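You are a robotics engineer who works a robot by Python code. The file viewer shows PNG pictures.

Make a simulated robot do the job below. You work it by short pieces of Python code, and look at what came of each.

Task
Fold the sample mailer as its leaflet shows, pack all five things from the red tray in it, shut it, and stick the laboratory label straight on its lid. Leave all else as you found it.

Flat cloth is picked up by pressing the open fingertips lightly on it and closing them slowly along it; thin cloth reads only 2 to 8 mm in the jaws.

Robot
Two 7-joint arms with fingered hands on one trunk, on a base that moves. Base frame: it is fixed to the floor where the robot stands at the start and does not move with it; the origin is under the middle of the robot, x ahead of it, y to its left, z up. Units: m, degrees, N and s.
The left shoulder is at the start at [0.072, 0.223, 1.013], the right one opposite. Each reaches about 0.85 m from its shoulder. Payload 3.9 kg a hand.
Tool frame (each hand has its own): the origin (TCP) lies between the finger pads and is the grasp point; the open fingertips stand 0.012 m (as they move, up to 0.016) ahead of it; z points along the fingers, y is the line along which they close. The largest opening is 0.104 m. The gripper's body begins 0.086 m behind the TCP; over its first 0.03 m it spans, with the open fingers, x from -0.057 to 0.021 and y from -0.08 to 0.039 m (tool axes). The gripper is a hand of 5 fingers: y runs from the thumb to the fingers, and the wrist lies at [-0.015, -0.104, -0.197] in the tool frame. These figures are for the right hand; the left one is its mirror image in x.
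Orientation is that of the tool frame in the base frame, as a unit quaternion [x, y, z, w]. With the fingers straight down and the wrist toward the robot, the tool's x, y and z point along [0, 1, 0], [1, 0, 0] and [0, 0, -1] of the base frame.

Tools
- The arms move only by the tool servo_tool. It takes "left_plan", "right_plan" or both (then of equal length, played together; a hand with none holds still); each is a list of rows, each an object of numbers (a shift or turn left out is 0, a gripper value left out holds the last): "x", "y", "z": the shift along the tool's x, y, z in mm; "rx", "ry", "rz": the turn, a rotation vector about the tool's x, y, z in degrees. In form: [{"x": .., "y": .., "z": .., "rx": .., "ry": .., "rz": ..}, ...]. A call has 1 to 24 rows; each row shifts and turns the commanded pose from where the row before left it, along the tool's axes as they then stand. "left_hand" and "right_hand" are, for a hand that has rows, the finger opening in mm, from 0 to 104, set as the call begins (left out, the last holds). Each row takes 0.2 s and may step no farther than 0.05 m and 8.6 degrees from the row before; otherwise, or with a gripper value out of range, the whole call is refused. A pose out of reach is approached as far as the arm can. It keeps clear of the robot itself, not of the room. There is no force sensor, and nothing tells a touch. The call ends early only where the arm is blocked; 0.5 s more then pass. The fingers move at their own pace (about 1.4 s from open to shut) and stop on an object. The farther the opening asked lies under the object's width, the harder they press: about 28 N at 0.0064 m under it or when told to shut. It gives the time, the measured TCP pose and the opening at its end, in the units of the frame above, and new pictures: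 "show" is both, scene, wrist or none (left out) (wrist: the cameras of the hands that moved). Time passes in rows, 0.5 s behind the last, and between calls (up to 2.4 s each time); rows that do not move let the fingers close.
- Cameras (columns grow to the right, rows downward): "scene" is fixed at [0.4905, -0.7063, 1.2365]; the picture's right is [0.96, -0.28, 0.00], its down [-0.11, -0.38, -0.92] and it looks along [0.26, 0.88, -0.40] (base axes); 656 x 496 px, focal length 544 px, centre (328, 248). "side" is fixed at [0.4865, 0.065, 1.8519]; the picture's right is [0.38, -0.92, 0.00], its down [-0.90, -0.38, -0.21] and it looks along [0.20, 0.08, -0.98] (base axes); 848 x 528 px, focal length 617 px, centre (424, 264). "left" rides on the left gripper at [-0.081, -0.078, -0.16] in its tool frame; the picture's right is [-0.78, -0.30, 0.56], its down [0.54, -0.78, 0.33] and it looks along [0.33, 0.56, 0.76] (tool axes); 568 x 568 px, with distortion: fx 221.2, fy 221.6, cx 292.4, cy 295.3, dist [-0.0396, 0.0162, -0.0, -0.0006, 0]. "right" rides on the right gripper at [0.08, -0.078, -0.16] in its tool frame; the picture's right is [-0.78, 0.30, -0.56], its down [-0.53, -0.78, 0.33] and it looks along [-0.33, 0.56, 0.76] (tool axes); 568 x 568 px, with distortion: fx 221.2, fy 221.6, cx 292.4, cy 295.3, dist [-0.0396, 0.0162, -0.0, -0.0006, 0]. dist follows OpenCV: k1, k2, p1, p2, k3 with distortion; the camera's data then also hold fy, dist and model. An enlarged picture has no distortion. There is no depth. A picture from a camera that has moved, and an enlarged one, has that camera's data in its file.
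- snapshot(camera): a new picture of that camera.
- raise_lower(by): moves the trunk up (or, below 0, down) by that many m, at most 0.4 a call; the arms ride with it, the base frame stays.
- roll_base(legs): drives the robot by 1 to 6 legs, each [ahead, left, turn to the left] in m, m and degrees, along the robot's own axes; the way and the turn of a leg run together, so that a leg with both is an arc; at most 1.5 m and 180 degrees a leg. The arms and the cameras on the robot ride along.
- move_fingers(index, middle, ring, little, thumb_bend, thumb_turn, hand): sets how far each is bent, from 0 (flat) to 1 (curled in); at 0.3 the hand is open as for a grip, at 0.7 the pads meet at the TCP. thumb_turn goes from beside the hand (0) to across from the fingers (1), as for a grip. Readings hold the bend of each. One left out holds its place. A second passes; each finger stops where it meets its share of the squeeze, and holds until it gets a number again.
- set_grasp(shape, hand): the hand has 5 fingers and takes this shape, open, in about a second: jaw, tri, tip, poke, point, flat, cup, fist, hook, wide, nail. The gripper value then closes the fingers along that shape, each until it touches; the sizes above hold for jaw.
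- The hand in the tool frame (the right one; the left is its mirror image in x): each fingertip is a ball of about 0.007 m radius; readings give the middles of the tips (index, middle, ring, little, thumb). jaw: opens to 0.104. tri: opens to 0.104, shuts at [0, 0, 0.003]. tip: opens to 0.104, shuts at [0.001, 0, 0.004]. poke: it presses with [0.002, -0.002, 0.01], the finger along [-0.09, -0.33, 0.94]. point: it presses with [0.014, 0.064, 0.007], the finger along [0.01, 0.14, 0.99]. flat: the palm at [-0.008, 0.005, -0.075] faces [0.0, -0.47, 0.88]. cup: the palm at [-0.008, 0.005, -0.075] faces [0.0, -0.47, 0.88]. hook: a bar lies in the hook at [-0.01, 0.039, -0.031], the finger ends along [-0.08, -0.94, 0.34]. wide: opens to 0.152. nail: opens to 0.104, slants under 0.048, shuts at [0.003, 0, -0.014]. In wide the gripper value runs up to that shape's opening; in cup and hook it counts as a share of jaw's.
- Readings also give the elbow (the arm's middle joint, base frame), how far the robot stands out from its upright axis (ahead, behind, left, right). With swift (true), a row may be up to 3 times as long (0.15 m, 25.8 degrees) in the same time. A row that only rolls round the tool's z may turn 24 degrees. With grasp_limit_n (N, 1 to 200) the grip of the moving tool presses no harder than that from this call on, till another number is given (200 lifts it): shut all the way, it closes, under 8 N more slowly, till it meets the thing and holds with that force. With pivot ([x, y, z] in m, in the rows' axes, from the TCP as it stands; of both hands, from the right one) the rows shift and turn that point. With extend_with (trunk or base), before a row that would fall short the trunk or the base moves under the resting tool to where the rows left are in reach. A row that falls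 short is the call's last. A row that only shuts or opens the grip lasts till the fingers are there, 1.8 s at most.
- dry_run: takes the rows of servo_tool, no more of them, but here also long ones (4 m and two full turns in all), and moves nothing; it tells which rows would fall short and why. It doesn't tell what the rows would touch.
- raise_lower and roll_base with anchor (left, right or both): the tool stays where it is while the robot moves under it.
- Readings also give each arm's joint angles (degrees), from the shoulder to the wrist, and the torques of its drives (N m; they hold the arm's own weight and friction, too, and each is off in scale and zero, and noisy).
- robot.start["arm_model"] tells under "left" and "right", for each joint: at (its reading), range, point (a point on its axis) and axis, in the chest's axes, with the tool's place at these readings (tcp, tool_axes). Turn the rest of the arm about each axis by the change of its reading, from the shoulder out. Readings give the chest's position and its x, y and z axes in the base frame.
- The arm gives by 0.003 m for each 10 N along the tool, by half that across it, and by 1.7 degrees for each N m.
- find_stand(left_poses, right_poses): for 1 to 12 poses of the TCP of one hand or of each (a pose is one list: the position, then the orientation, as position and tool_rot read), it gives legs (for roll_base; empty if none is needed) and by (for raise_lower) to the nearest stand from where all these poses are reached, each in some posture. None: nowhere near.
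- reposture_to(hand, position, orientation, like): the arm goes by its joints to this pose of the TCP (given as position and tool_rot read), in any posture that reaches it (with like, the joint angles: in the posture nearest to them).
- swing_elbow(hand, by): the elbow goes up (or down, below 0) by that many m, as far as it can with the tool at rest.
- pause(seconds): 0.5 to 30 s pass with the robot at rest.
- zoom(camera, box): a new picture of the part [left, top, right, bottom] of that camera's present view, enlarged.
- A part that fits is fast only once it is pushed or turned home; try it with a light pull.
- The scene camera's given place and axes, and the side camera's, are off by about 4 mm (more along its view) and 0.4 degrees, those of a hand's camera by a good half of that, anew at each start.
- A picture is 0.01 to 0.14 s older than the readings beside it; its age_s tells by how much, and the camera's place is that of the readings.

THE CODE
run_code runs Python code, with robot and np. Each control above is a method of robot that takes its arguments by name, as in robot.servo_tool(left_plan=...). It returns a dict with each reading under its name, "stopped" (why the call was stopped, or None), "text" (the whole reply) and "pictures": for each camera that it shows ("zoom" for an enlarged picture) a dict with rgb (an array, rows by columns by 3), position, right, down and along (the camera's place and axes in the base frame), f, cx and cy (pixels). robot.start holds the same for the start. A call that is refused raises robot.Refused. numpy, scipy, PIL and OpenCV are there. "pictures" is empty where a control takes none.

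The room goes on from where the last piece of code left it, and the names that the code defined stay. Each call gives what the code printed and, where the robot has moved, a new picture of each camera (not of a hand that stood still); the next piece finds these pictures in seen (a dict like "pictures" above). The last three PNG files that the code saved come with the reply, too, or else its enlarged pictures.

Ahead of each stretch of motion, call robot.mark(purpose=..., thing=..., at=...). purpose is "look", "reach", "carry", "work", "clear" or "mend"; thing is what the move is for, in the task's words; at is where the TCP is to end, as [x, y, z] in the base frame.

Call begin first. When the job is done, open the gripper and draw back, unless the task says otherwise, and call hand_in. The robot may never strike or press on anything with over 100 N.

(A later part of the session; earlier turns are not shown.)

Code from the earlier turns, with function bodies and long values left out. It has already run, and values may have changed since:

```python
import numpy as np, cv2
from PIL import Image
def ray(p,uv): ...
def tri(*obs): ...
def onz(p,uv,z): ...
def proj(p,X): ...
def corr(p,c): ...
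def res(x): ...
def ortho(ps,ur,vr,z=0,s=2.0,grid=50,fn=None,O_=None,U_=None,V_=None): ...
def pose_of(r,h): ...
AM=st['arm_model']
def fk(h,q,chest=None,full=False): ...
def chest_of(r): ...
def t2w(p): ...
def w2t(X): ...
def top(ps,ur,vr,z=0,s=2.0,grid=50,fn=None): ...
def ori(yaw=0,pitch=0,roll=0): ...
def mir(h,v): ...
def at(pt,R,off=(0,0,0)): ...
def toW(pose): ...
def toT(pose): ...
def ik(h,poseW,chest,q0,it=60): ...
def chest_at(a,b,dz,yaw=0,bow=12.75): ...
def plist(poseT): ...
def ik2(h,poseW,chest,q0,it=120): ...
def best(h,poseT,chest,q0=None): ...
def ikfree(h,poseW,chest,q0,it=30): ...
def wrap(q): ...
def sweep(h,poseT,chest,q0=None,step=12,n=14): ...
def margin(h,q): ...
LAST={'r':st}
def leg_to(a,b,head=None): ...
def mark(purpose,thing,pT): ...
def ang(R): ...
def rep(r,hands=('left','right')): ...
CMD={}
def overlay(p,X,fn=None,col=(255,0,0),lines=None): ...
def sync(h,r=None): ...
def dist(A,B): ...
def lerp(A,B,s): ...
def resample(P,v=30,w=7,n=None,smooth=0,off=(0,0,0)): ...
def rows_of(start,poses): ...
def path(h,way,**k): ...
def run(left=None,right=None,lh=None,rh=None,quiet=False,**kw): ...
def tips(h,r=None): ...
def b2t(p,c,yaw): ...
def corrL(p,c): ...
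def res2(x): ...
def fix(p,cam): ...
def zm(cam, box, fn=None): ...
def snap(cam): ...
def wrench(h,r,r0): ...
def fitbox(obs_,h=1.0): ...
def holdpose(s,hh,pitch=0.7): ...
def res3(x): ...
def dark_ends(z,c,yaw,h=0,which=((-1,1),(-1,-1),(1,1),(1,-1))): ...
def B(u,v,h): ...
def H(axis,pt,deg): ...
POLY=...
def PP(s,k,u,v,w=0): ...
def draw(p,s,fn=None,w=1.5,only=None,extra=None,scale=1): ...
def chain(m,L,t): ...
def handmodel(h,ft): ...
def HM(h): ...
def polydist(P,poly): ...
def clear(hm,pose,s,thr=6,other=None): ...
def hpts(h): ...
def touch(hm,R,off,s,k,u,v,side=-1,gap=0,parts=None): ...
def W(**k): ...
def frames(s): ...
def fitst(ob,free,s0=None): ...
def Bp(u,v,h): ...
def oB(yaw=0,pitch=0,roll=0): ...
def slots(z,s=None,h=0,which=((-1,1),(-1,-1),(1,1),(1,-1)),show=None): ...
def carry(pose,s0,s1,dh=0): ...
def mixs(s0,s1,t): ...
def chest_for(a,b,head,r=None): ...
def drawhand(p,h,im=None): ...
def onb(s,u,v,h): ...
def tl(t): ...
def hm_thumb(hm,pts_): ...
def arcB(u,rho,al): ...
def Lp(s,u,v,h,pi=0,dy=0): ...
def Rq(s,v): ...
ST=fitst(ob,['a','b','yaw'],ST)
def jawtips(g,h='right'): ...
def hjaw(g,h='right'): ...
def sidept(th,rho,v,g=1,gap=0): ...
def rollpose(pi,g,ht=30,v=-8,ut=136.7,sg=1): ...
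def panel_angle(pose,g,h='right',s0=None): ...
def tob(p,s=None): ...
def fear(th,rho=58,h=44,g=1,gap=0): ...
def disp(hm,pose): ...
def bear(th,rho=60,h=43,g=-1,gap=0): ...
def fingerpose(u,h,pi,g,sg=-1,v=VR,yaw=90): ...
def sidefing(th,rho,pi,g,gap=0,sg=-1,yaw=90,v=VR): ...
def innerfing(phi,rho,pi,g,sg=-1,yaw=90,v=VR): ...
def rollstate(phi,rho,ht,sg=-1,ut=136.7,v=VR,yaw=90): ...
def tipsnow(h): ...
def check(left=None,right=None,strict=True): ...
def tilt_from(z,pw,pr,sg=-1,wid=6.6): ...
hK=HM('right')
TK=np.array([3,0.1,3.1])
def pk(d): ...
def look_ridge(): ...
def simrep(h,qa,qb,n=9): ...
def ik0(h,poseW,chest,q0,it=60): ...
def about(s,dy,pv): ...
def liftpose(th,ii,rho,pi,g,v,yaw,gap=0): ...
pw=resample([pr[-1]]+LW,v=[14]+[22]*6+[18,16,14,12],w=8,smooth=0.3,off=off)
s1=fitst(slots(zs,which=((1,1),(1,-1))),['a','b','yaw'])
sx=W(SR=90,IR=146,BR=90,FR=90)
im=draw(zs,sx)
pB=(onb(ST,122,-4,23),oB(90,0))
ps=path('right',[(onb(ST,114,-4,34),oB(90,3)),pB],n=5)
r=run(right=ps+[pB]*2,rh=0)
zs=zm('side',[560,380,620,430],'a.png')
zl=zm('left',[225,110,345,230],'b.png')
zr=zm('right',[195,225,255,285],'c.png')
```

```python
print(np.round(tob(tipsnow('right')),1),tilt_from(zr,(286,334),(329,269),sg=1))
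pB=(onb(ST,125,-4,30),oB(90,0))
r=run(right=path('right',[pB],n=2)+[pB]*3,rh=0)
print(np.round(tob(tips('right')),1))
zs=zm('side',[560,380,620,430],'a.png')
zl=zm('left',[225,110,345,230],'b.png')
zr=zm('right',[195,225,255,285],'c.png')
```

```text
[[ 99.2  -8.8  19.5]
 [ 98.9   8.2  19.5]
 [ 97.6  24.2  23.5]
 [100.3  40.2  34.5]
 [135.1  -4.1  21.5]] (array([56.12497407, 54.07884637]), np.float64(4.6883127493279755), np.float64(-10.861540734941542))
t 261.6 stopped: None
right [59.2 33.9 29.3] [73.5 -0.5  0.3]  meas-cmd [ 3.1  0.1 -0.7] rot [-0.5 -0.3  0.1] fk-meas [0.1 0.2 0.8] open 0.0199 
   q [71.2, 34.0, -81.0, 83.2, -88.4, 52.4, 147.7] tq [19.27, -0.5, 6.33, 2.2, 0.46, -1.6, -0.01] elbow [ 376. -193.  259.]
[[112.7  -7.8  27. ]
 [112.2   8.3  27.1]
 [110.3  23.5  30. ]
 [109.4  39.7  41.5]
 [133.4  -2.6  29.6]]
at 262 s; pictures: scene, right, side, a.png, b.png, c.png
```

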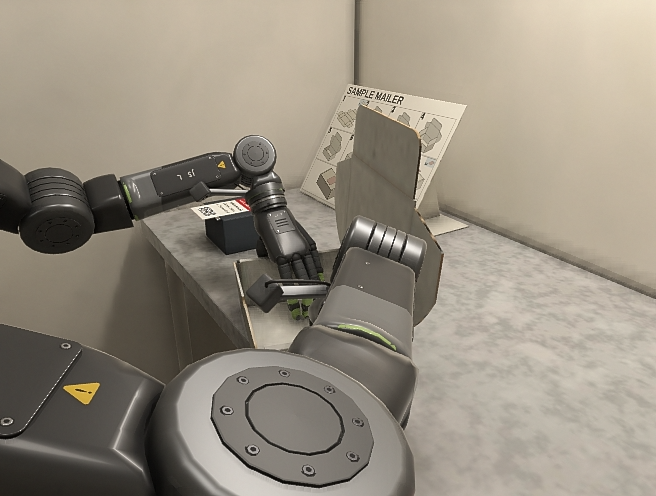

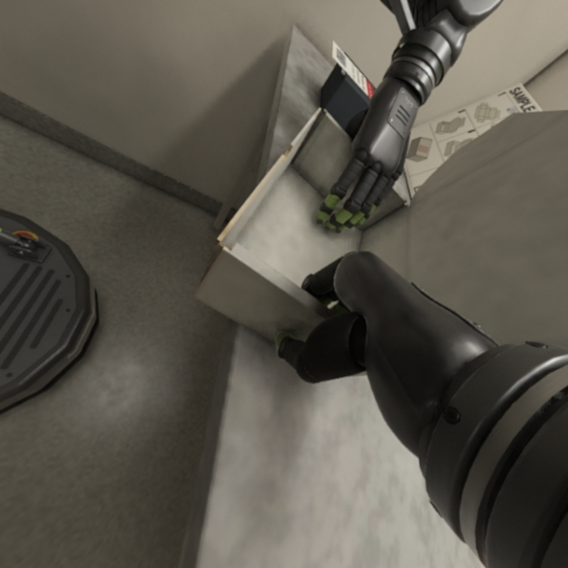

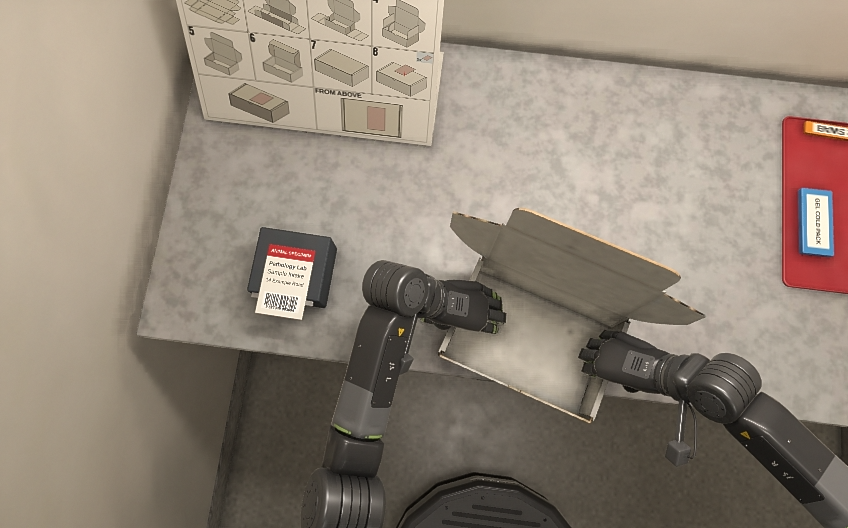

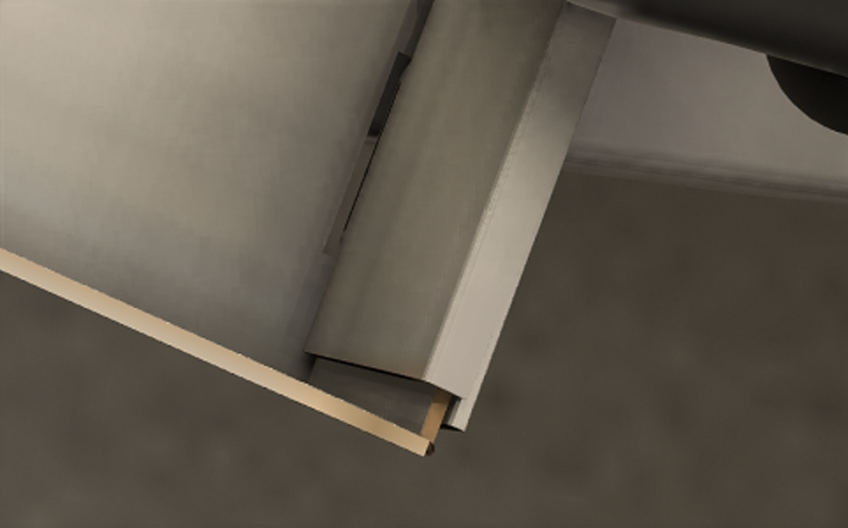

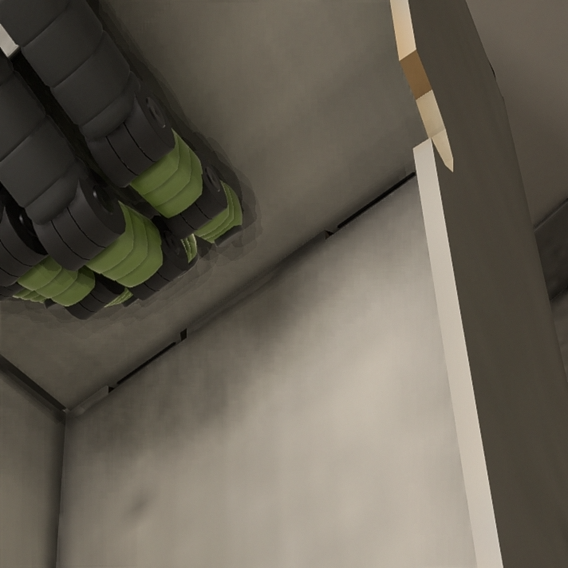

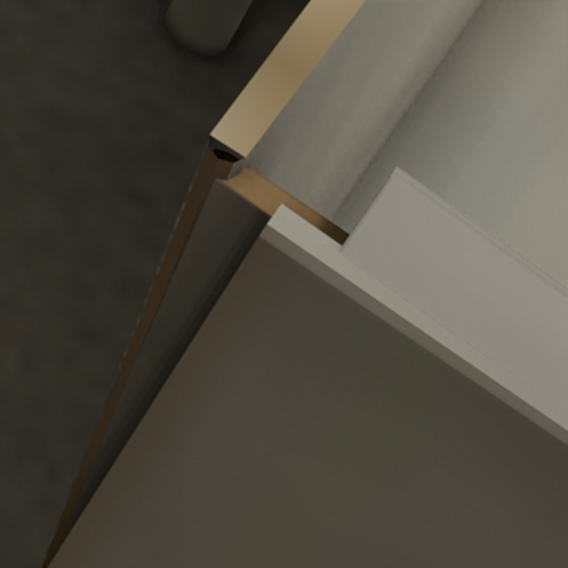

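```python
import inspect
ST.update(SR=90,IR=180,BR=90,FR=90,GR=88)
pl=snap('left');pr=snap('right');ps=snap('side')
Image.fromarray(np.hstack([pl['rgb'],pr['rgb']])).save('a.png')
z1=zm('left',[225,110,345,230],'b.png')
Image.fromarray(zr['rgb']).save('c.png')
print(tilt_from(zr,(342,250),(396,168),sg=1))
```

```text
(array([54.0646256 , 51.48954387]), np.float64(6.1298978117020235), np.float64(14.179629859796975))
at 262 s; pictures: a.png, b.png, c.png
```

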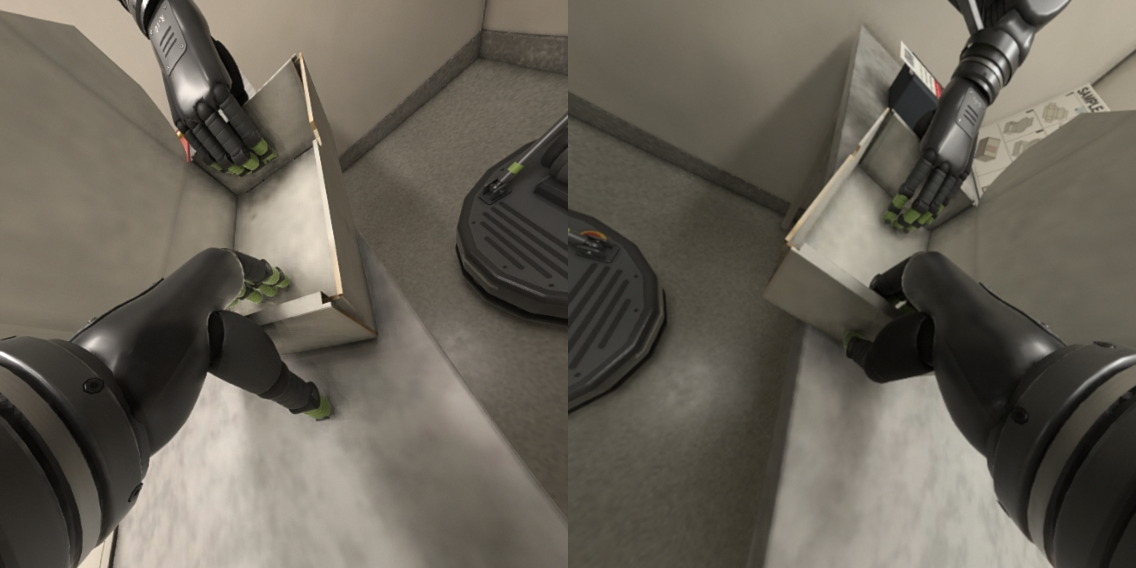

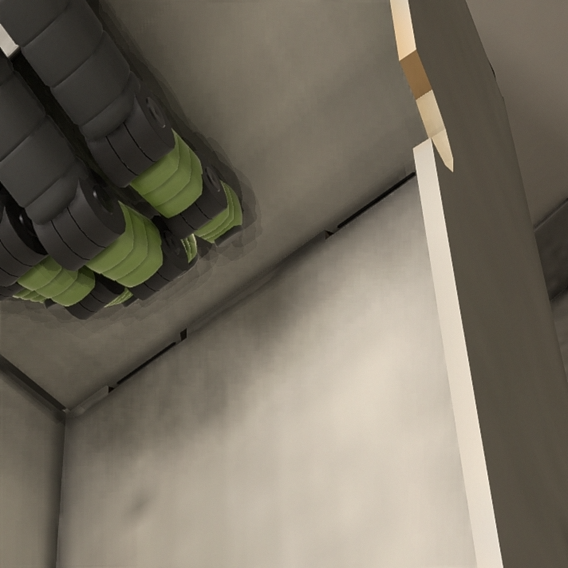

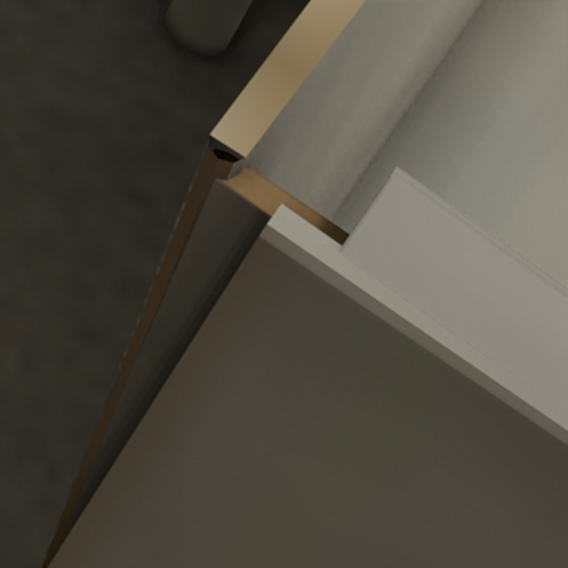

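```python
r0=LAST['r']
p=onb(ST,125,-4,20);mark('work','right inner panel of the mailer',p)
R_=path('right',[(p,oB(90,0))],n=4)
check(right=R_)
r=run(right=R_)
print(wrench('right',r,r0),wrench('left',r,r0))
z1=zm('left',[225,110,345,230],'b.png')
pr=snap('right')
X=t2w(onb(ST,125,-78,80));uv=proj(pr,X)[0];print(uv)
zr=zm('right',[uv[0]-24,uv[1]-24,uv[0]+24,uv[1]+24],'c.png')
```

```text
t 263.0 stopped: None
right [59.7 35.6 27.1] [73.4  0.1 -0.2]  meas-cmd [3.6 1.8 7.1] rot [ 0.3  0.  -0.1] fk-meas [ 0.1 -2.1  3.1] open 0.0147 
   q [70.9, 34.0, -80.9, 83.0, -88.4, 51.9, 147.3] tq [11.87, -1.82, 1.22, 0.5, -0.14, -0.98, -0.18] elbow [ 376. -194.  257.]
[ -4.3   2.7 -16.5] [ 1.2 -0.3  1.1]
[234.91102428 250.77401032]
at 263 s; pictures: scene, side, b.png, c.png
```

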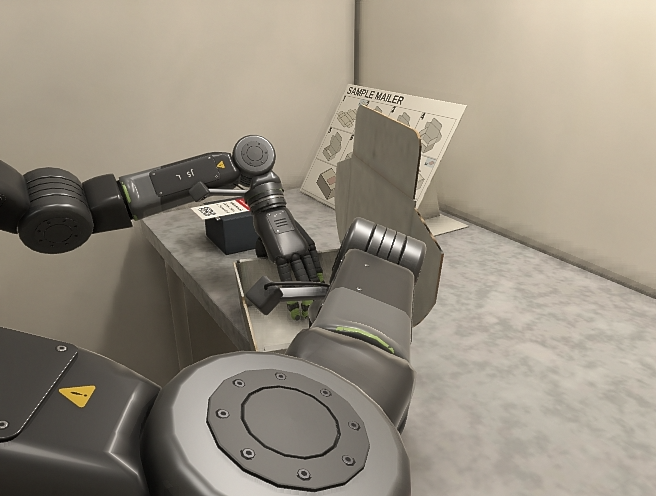

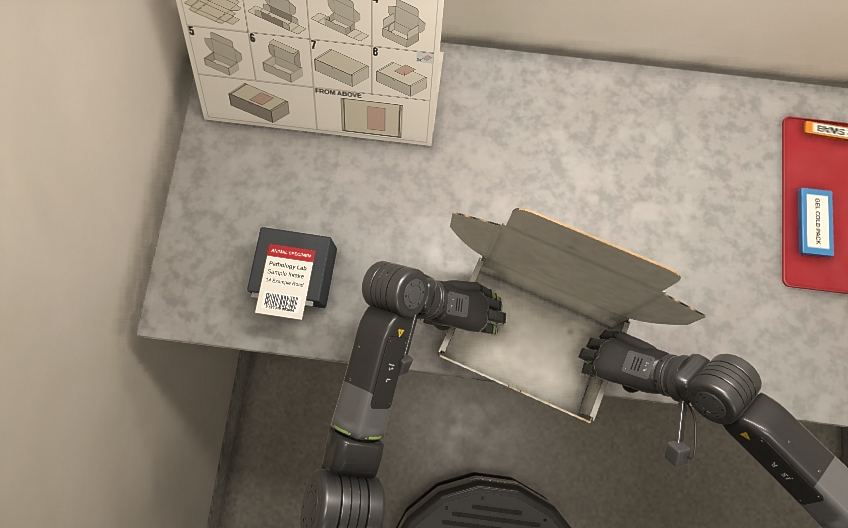

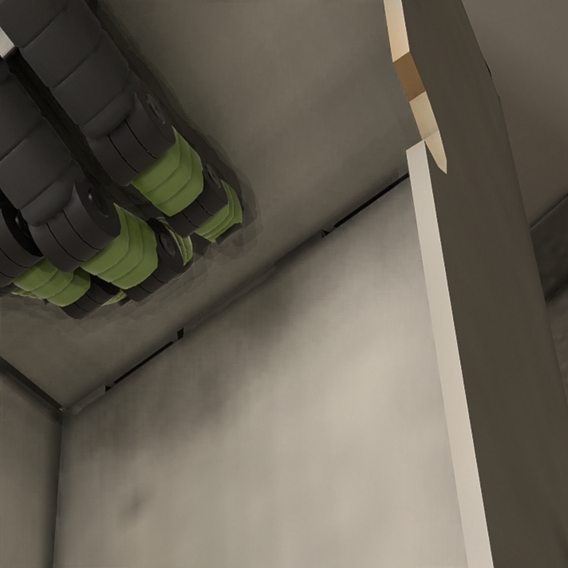

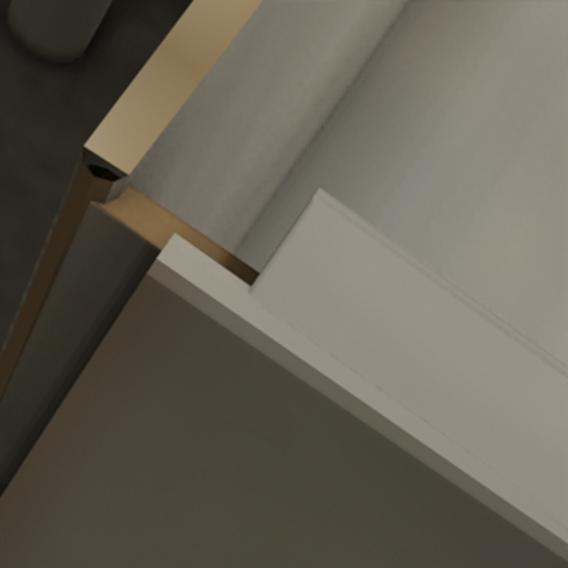

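```python
print(tilt_from(zr,(250,292),(319,188),sg=1))
pr=snap('right')
X=t2w(onb(ST,-120,30,0));uv=proj(pr,X)[0];print(uv)
z2=zm('right',[uv[0]-50,uv[1]-50,uv[0]+50,uv[1]+50],'a.png')
pl=snap('left')
X=t2w(onb(ST,120,43,0));uv=proj(pl,X)[0];print(uv)
z3=zm('left',[uv[0]-24,uv[1]-24,uv[0]+24,uv[1]+24],'b.png')
X=t2w(onb(ST,-125,-78,80));uv=proj(pl,X)[0];print(uv)
zl=zm('left',[uv[0]-24,uv[1]-24,uv[0]+24,uv[1]+24],'c.png')
```

```text
(array([53.38341083, 50.77272418]), np.float64(6.197503077407315), np.float64(16.503483163829088))
[340.11116334 215.0795053 ]
[255.32089347 186.27671987]
[322.02108712 296.18422582]
at 263 s; pictures: a.png, b.png, c.png
```

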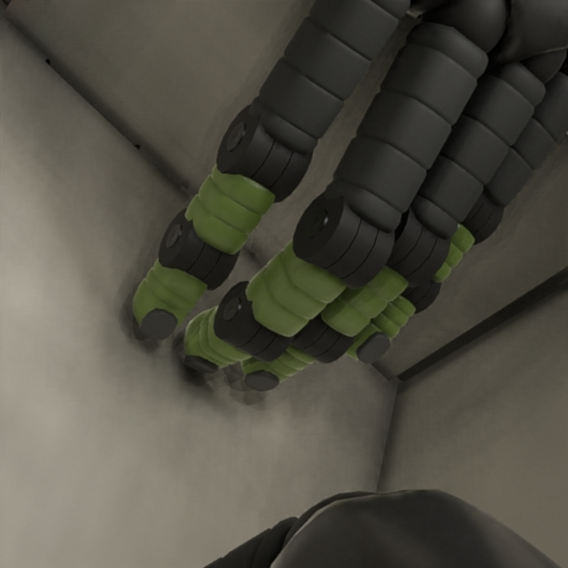

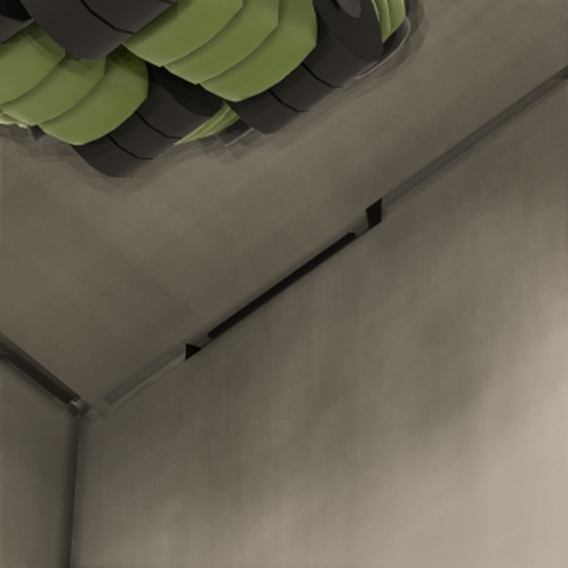

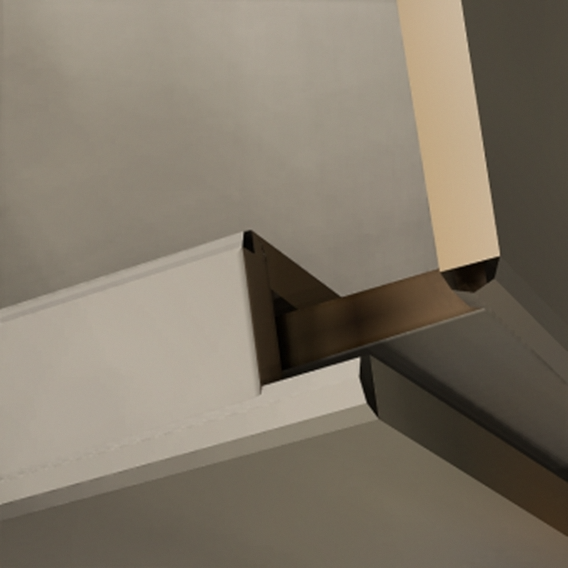

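```python
print(LAST['r']['text'][:3000])
pL=onb(ST,-125,-14,30)
mark('reach','left wall of the mailer',pL)
L1=path('left',[(onb(ST,-120,-17,16),oB(-76,-2))],n=2)
R1=path('right',[(onb(ST,125,-4,28),oB(90,0))],n=2)
S2=dict(ST);S2.update(a=-25,b=135,yaw=0)
ch=chest_of(LAST['r'])
for h,u,v,y in(('left',-125,-14,-90),('right',125,-4,90)):
    print(h,best(h,(onb(S2,u,v,30),ori(y,0)),ch,np.array(LAST['r'][h+'_joint angles'])),AM[h]['range'])
print(POLY['LR'],POLY['T'],POLY['L'],POLY['F'],POLY['SR'],POLY['GR'])
```

```text
clock: 263.0
left_position: [0.6273, 0.0566, 0.816]
left_tool_rot: [0.99, 0.141, 0.007, -0.006]
left_opening: 0.1014
left_shape: jaw
left_bend: [0.31, 0.3, 0.3, 0.3, 0.3, 0.97]
left_fingertips: [[-0.0061, 0.0575, 0.0033], [0.0115, 0.0592, 0.0041], [0.0278, 0.0588, 0.0002], [0.0432, 0.0566, -0.0188], [0.0006, -0.0591, 0.0022]]
left_joint angles: [53.4, 15.1, -21.4, 54.0, -117.9, 92.4, 102.5]
left_joint torques: [7.42, -0.2, -1.73, 0.32, -1.5, 0.46, 0.0]
left_elbow: [0.3136, 0.1112, 0.9768]
right_position: [0.639, -0.1899, 0.8306]
right_tool_rot: [0.01, 1.0, 0.001, 0.002]
right_opening: 0.0147
right_shape: jaw
right_bend: [0.68, 0.67, 0.66, 0.66, 0.68, 1.0]
right_fingertips: [[0.0066, 0.0134, 0.0021], [-0.0111, 0.0136, 0.0009], [-0.0272, 0.0144, 0.0003], [-0.0419, 0.0152, -0.0114], [0.0003, -0.0057, 0.0009]]
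right_joint angles: [70.9, 34.0, -80.9, 83.0, -88.4, 51.9, 147.3]
right_joint torques: [11.87, -1.82, 1.22, 0.5, -0.14, -0.98, -0.18]
right_elbow: [0.5026, -0.5559, 1.0606]
right joints allow a turn about the tool's z of: [10.0, -90.0]
trunk travel left (down, up): [-0.28, 0.111]
robot x, y, heading: [0.1218, -0.2547, 15.3]
stands out: [0.63, 0.38, 0.367, 0.463]
chest position: [0.1048, -0.2593, 1.1669]
chest axes: [[0.9638, 0.2629, -0.0442], [-0.2631, 0.9648, 0.0008], [0.0428, 0.0109, 0.999]]
left (34, array([ 72.,  18., -63.,  37., -81.,  77., 100.]), array([-319., -158.,  259.])) [[-66.0, 170.0], [-23.0, 147.0], [-147.0, 147.0], [2.0, 144.0], [-164.0, 164.0], [-115.0, 115.0], [-172.0, 172.0]]
right (25, array([ 78.,  12., -80.,  27., -65.,  73.,  96.]), array([ 260., -147.,  283.])) [[-66.0, 170.0], [-23.0, 147.0], [-147.0, 147.0], [2.0, 144.0], [-164.0, 164.0], [-115.0, 115.0], [-172.0, 172.0]]
[(117, 165), (130, 168), (148, 179), (168, 200), (188.2, 231.8), (188.2, 289), (117, 315)] [(-112, 321), (112, 321), (112, 376), (106, 390), (92, 396), (-92, 396), (-106, 390), (-112, 376)] [(-117, 162), (117, 162), (117, 320.6), (-117, 320.6)] [(-125.3, -81), (-125.3, -162), (-11, -162), (0, -151), (11, -162), (125.3, -162), (125.3, -81)] [(128, -82.6), (209.4, -82.6), (209.4, 82.6), (128, 82.6)] [(209.4, -78.5), (216, -78.5), (216, 78.5), (209.4, 78.5)]
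at 263 s; pictures: none, as the robot has not moved
```

```python
r=run(left=L1,right=R1,quiet=True)
L2=path('left',[(pL,oB(-90,0))],n=6)
check(left=L2)
r=run(left=L2,lh=0,grasp_limit_n=20)
pl=snap('left');ps=snap('side')
draw(ps,ST,'a.png',only=['base','F','SL','SR','GL','GR'])
```

```text
t 265.7 stopped: None
left [-185.8   94.1   28.5] [-1.067e+02 -0.000e+00  1.000e-01]  meas-cmd [ 0.5 -1.4 -1.5] rot [ 0.1 -0.  -0.2] fk-meas [ 0.1 -0.4  2.8] open 0.0541 
   q [63.4, 12.6, -25.7, 38.6, -114.7, 100.6, 84.0] tq [19.49, 0.52, 2.89, 5.19, 0.67, 0.02, 0.08] elbow [-302. -165.  219.]
at 266 s; pictures: scene, left, side, a.png
```

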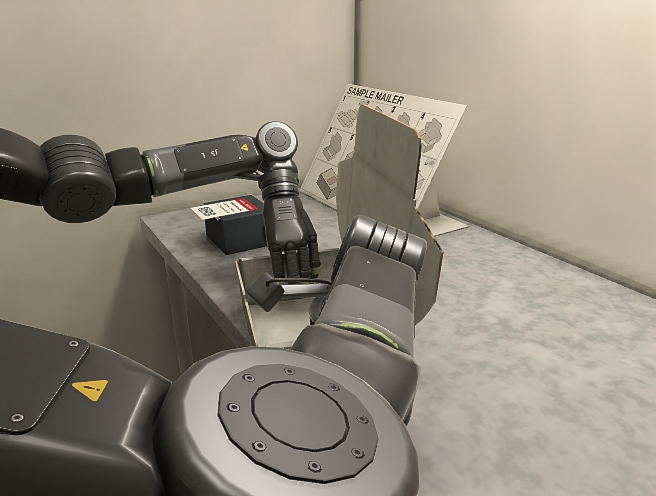

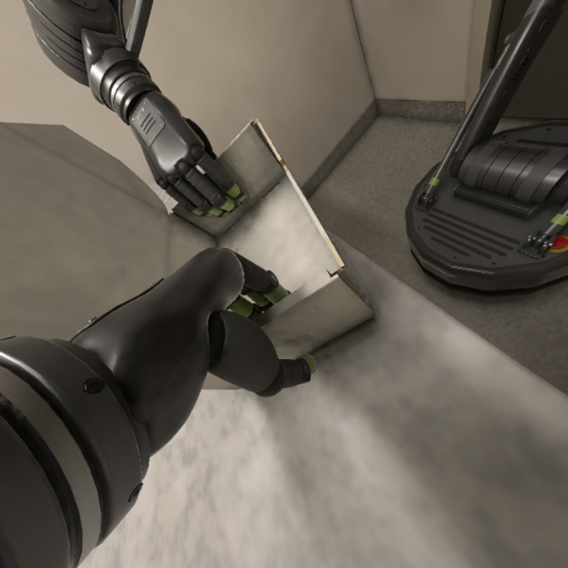

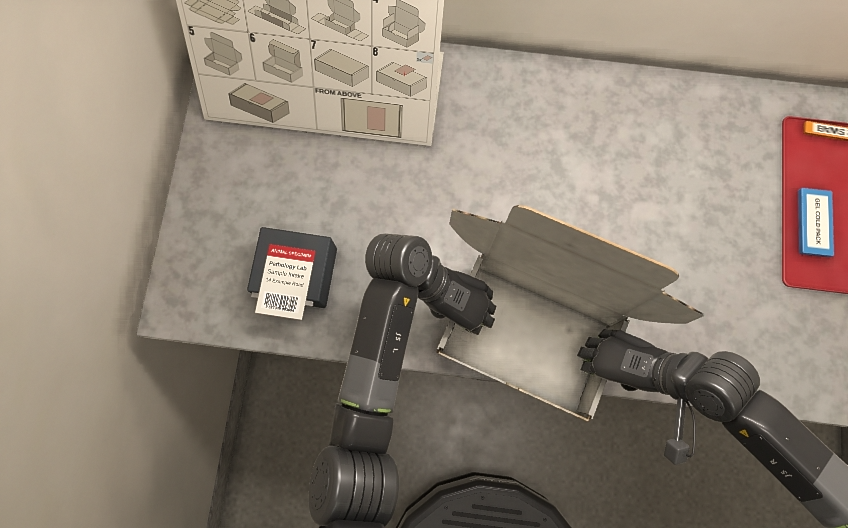

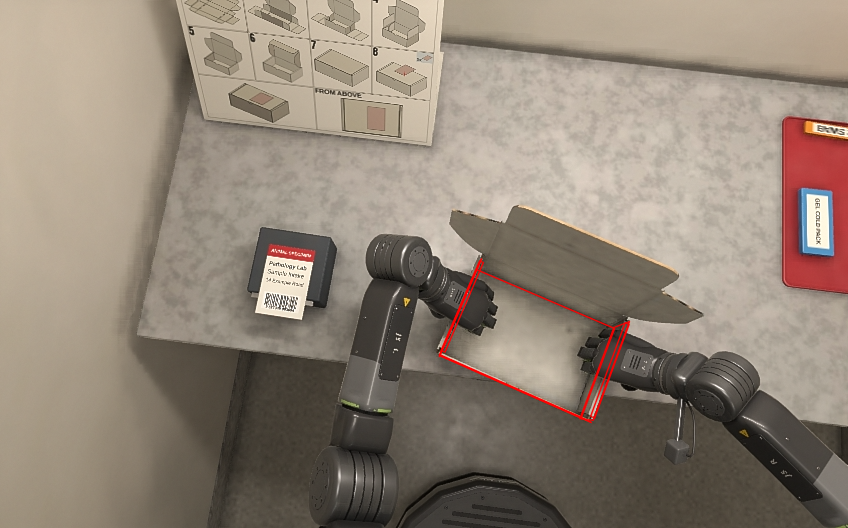

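```python
s_=robot.snapshot(camera='left');print(s_['text'][:1500])
Image.fromarray(s_['pictures']['left']['rgb']).save('a.png')
```

```text
taken
at 267 s; pictures: a.png
```

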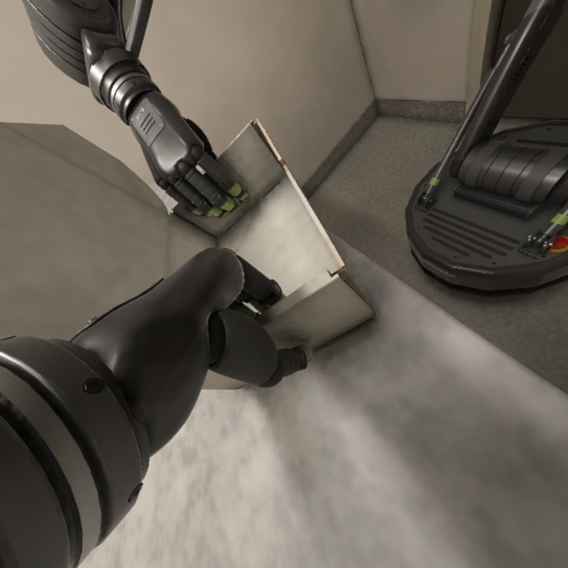

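```python
print(np.round([tob(p) for p in tipsnow('left')],1))
```

```text
[[-118.6  -20.    25.5]
 [-113.9   -2.9   25.5]
 [-114.2   13.1   29.5]
 [-113.5   29.1   41.5]
 [-141.7  -14.4   26.5]]
at 267 s; pictures: scene, left, side
```

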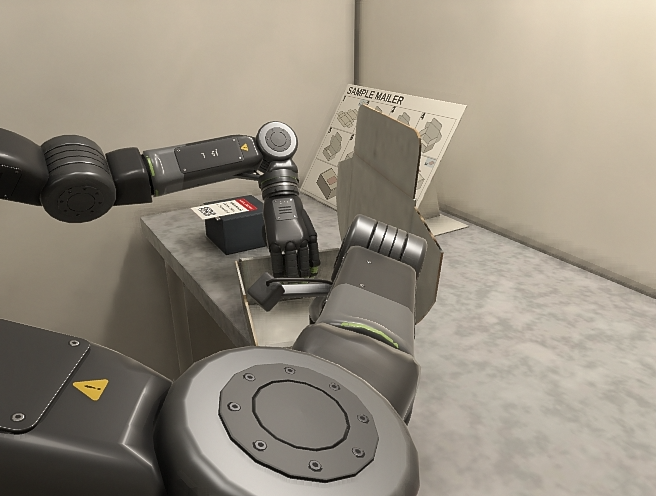

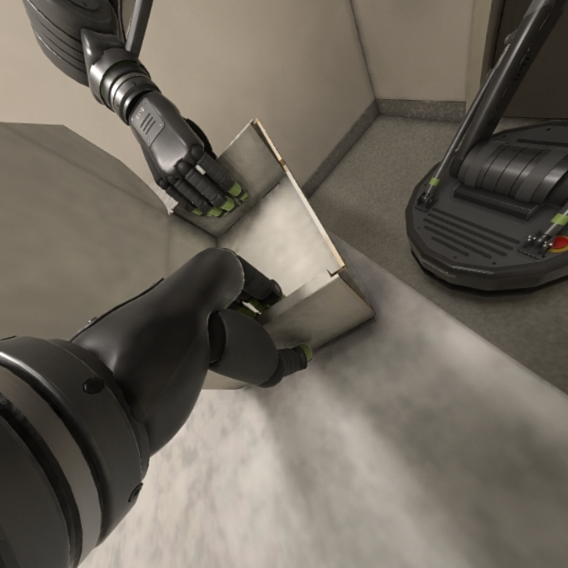

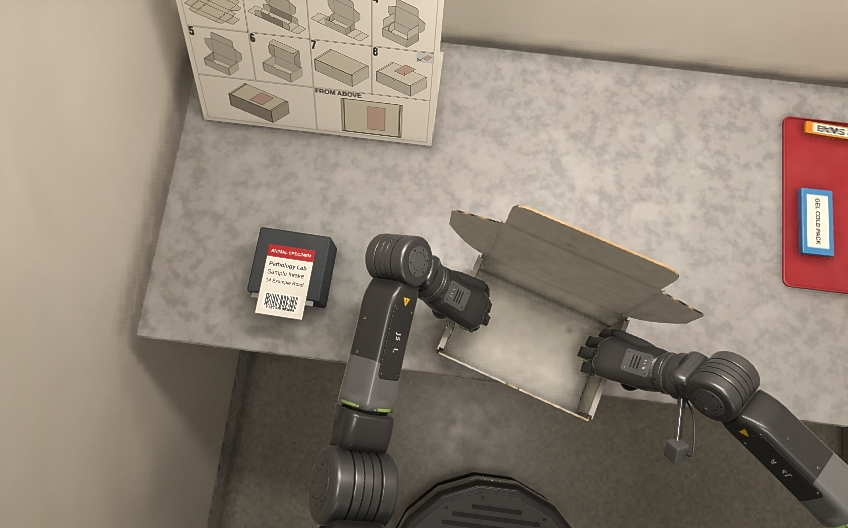

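```python
S2=dict(ST);S2.update(a=-25,b=125,yaw=0)
ts=[0.04,0.13,0.26,0.42,0.58,0.74,0.87,0.96,1.0]
dh=[2,4,4,4,4,4,4,2,0]
Ls=[carry(CMD['left'],ST,mixs(ST,S2,t),d) for t,d in zip(ts,dh)]
Rs=[carry(CMD['right'],ST,mixs(ST,S2,t),d) for t,d in zip(ts,dh)]
check(Ls,Rs)
mark('carry','sample mailer',Rs[-1][0])
r=run(Ls,Rs)
ST.update(S2)
ps=snap('side');pl=snap('left');pr=snap('right')
draw(ps,ST,'a.png',only=['base','F','SL','SR','GL','GR'])
X=t2w(onb(ST,120,0,0));uv=proj(pl,X)[0];print(uv)
z3=zm('left',[uv[0]-50,uv[1]-50,uv[0]+50,uv[1]+50],'b.png')
```

```text
t 269.5 stopped: None
left [-150.1  111.9   30.8] [-90.3  -0.   -0.3]  meas-cmd [-0.1  0.9  0.8] rot [-0.3  0.  -0.3] fk-meas [-0.1 -2.4  1.8] open 0.0002 
   q [59.6, 11.3, -24.2, 46.7, -117.1, 91.9, 102.7] tq [18.17, 2.83, 3.37, 4.55, 0.1, -0.15, 0.13] elbow [-294. -176.  198.]
right [ 99.5 123.   28. ] [90.3 -0.2  0.1]  meas-cmd [-0.5  2.   0. ] rot [-0.1 -0.2  0.3] fk-meas [ 0.7 -0.4  3. ] open 0.0112 
   q [75.1, 17.2, -73.9, 38.2, -72.4, 73.2, 101.5] tq [21.05, 2.68, 1.44, 0.51, -0.03, -0.31, -0.09] elbow [ 287. -150.  270.]
[251.20273637 208.89518737]
at 270 s; pictures: scene, right, left, side, a.png, b.png
```

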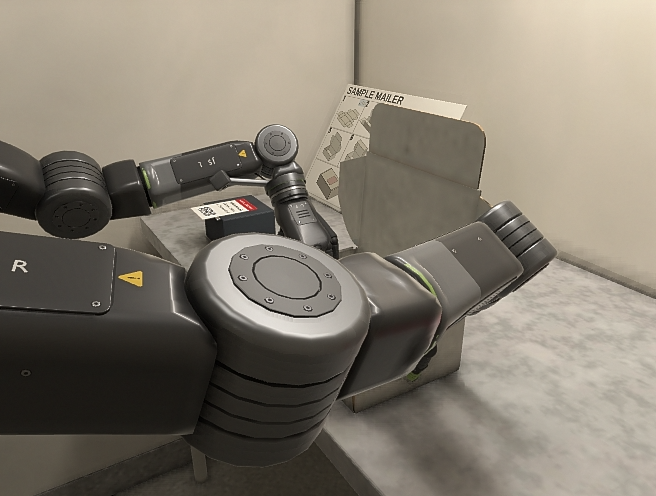

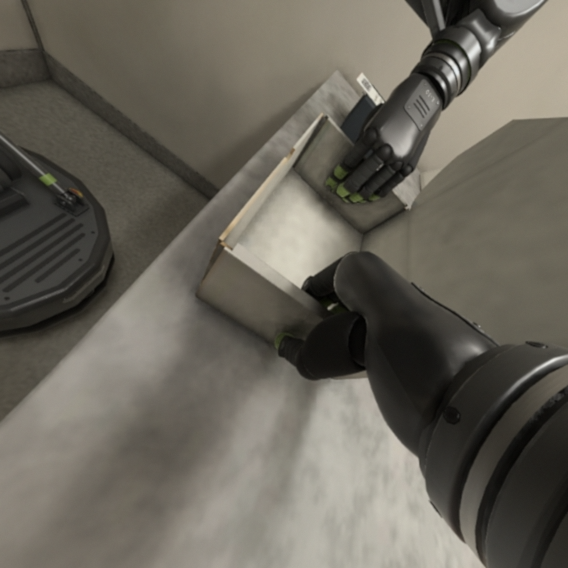

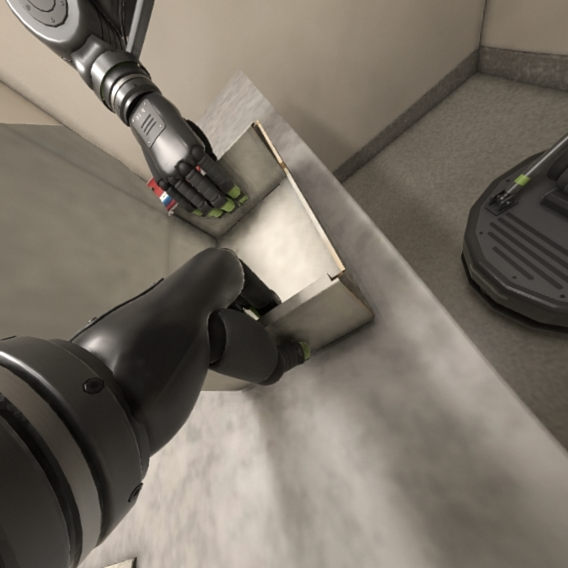

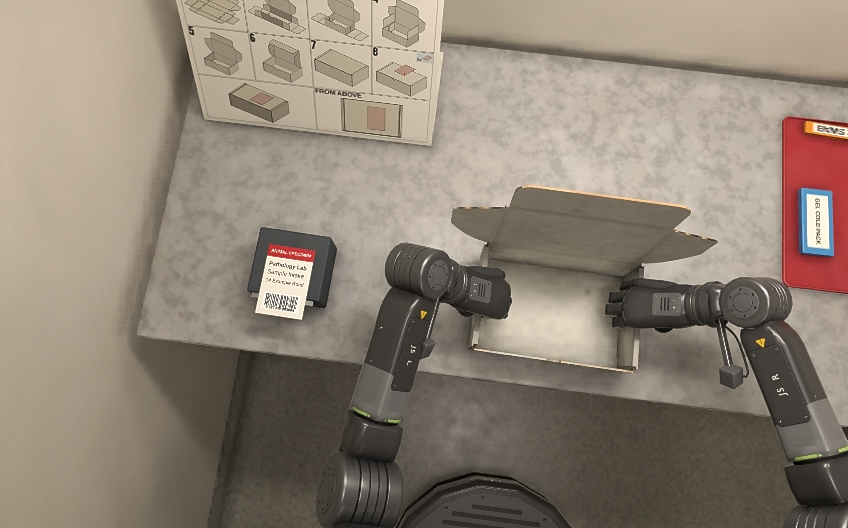

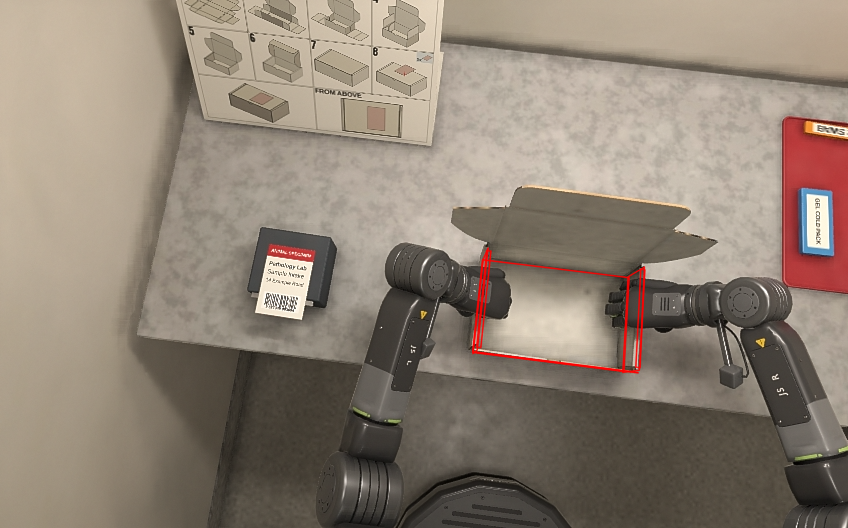

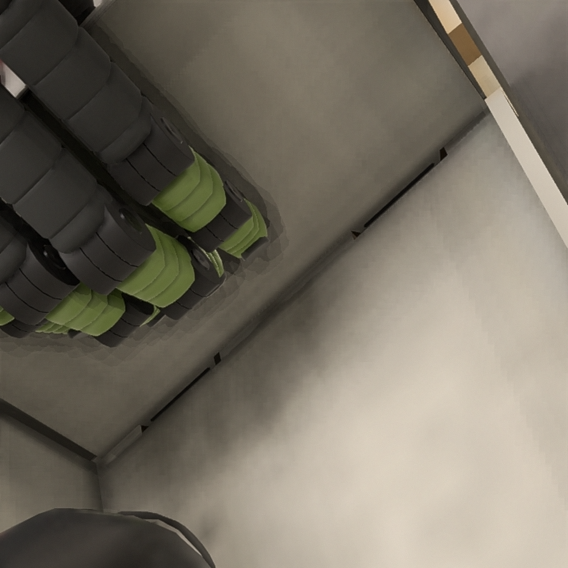

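```python
X=t2w(onb(ST,125,-78,80));uv=proj(pr,X)[0];print(uv)
zr=zm('right',[uv[0]-24,uv[1]-24,uv[0]+24,uv[1]+24],'a.png')
X=t2w(onb(ST,-125,-78,80));uv=proj(pl,X)[0];print(uv)
zl=zm('left',[uv[0]-24,uv[1]-24,uv[0]+24,uv[1]+24],'b.png')
X=t2w(onb(ST,120,-43,0));uv=proj(pl,X)[0];print(uv)
z3=zm('left',[uv[0]-24,uv[1]-24,uv[0]+24,uv[1]+24],'c.png')
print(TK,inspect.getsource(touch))
```

```text
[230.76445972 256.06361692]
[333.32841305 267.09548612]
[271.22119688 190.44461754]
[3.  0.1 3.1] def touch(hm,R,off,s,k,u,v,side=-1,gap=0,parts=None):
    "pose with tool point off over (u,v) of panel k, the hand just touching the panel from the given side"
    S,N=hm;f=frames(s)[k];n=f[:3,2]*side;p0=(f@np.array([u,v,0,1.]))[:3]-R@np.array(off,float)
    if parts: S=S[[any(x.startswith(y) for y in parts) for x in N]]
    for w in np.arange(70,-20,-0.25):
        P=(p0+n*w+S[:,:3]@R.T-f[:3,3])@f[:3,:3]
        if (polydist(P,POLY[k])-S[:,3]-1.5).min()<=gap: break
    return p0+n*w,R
at 270 s; pictures: a.png, b.png, c.png
```

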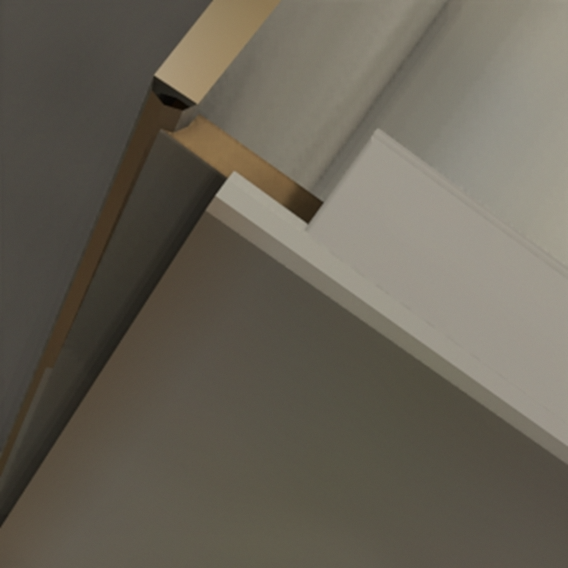

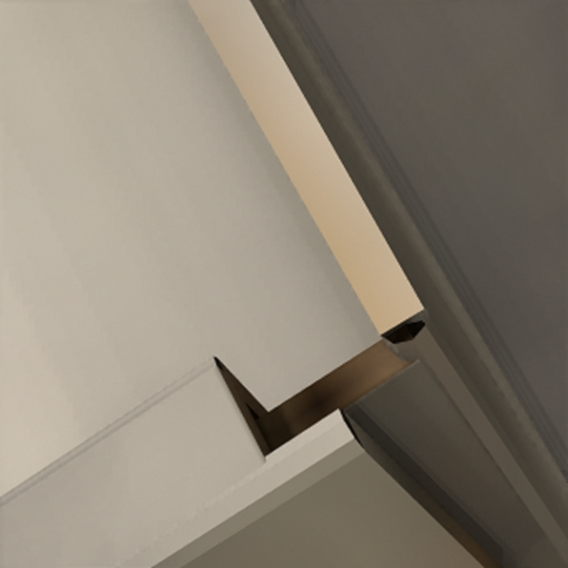

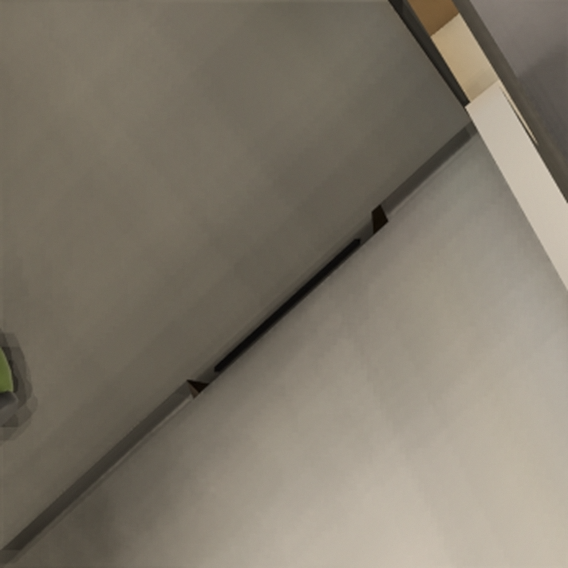

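```python
print(tilt_from(zr,(307,230),(378,128),sg=1),tilt_from(zl,(265,456),(216,357),sg=-1))
ob=[(zr,(173,91),'F',(125.3,-162,0)),(zl,(402,322),'F',(-125.3,-162,0)),(zr,(378,128),'GR',(216,-78.5,-1.5)),(zl,(216,357),'GL',(-216,-78.5,-1.5)),(z3,(290,303),'base',(120,-43,1.5))]
S3=fitst(ob,['a','b','yaw','F','dh'])
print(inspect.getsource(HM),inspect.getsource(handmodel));print(hK[1]);print(np.round(hK[0][:8],1),hK[0].shape)
```

```text
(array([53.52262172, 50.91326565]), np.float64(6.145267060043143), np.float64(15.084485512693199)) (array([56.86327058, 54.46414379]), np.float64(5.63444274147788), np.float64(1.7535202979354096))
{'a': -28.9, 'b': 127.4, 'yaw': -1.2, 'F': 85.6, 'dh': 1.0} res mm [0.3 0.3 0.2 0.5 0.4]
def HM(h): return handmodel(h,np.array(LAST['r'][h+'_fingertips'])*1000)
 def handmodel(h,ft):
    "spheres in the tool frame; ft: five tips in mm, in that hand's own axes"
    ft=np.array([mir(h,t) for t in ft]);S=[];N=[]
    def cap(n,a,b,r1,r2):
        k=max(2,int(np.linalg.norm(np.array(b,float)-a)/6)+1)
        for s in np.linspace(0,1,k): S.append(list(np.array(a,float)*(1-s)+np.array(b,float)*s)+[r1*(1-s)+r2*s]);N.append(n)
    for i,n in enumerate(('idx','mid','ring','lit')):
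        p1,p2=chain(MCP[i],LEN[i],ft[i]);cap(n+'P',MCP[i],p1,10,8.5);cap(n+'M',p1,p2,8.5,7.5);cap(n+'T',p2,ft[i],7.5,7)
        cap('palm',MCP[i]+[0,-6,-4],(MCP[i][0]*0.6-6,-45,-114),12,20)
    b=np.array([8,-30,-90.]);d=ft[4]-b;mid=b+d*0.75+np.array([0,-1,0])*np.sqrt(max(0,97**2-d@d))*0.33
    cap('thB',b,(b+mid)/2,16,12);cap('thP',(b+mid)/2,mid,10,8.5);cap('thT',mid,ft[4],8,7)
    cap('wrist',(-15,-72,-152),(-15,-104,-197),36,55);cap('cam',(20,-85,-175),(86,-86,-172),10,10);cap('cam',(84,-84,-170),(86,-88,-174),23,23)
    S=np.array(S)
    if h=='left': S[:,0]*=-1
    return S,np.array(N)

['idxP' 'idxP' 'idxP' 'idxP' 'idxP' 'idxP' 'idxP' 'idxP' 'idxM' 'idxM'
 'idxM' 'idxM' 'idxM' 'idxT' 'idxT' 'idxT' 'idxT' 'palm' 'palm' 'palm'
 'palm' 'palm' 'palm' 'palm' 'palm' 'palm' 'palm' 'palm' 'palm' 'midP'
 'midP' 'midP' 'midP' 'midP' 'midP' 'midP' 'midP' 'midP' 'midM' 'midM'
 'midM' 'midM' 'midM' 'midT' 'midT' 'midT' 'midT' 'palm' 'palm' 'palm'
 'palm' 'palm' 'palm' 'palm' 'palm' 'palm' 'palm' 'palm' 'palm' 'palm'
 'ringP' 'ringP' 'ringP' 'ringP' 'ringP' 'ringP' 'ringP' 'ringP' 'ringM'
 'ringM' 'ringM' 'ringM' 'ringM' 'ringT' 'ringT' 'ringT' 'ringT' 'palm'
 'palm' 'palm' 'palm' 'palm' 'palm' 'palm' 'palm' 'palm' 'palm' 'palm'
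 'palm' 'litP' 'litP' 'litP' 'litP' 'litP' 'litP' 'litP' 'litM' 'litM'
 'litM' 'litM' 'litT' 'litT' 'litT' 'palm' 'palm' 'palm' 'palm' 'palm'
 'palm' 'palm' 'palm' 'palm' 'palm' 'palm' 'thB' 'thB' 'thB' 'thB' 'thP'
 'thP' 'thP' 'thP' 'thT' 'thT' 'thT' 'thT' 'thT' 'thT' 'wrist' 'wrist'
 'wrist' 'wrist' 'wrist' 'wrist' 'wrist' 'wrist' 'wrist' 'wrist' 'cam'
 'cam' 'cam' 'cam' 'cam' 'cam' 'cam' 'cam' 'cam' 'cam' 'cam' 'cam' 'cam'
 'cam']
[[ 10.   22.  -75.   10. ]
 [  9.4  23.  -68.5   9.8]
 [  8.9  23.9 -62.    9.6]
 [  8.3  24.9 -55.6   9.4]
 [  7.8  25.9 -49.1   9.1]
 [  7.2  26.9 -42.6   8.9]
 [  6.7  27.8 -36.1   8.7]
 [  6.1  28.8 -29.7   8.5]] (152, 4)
at 270 s; pictures: none, as the robot has not moved
```

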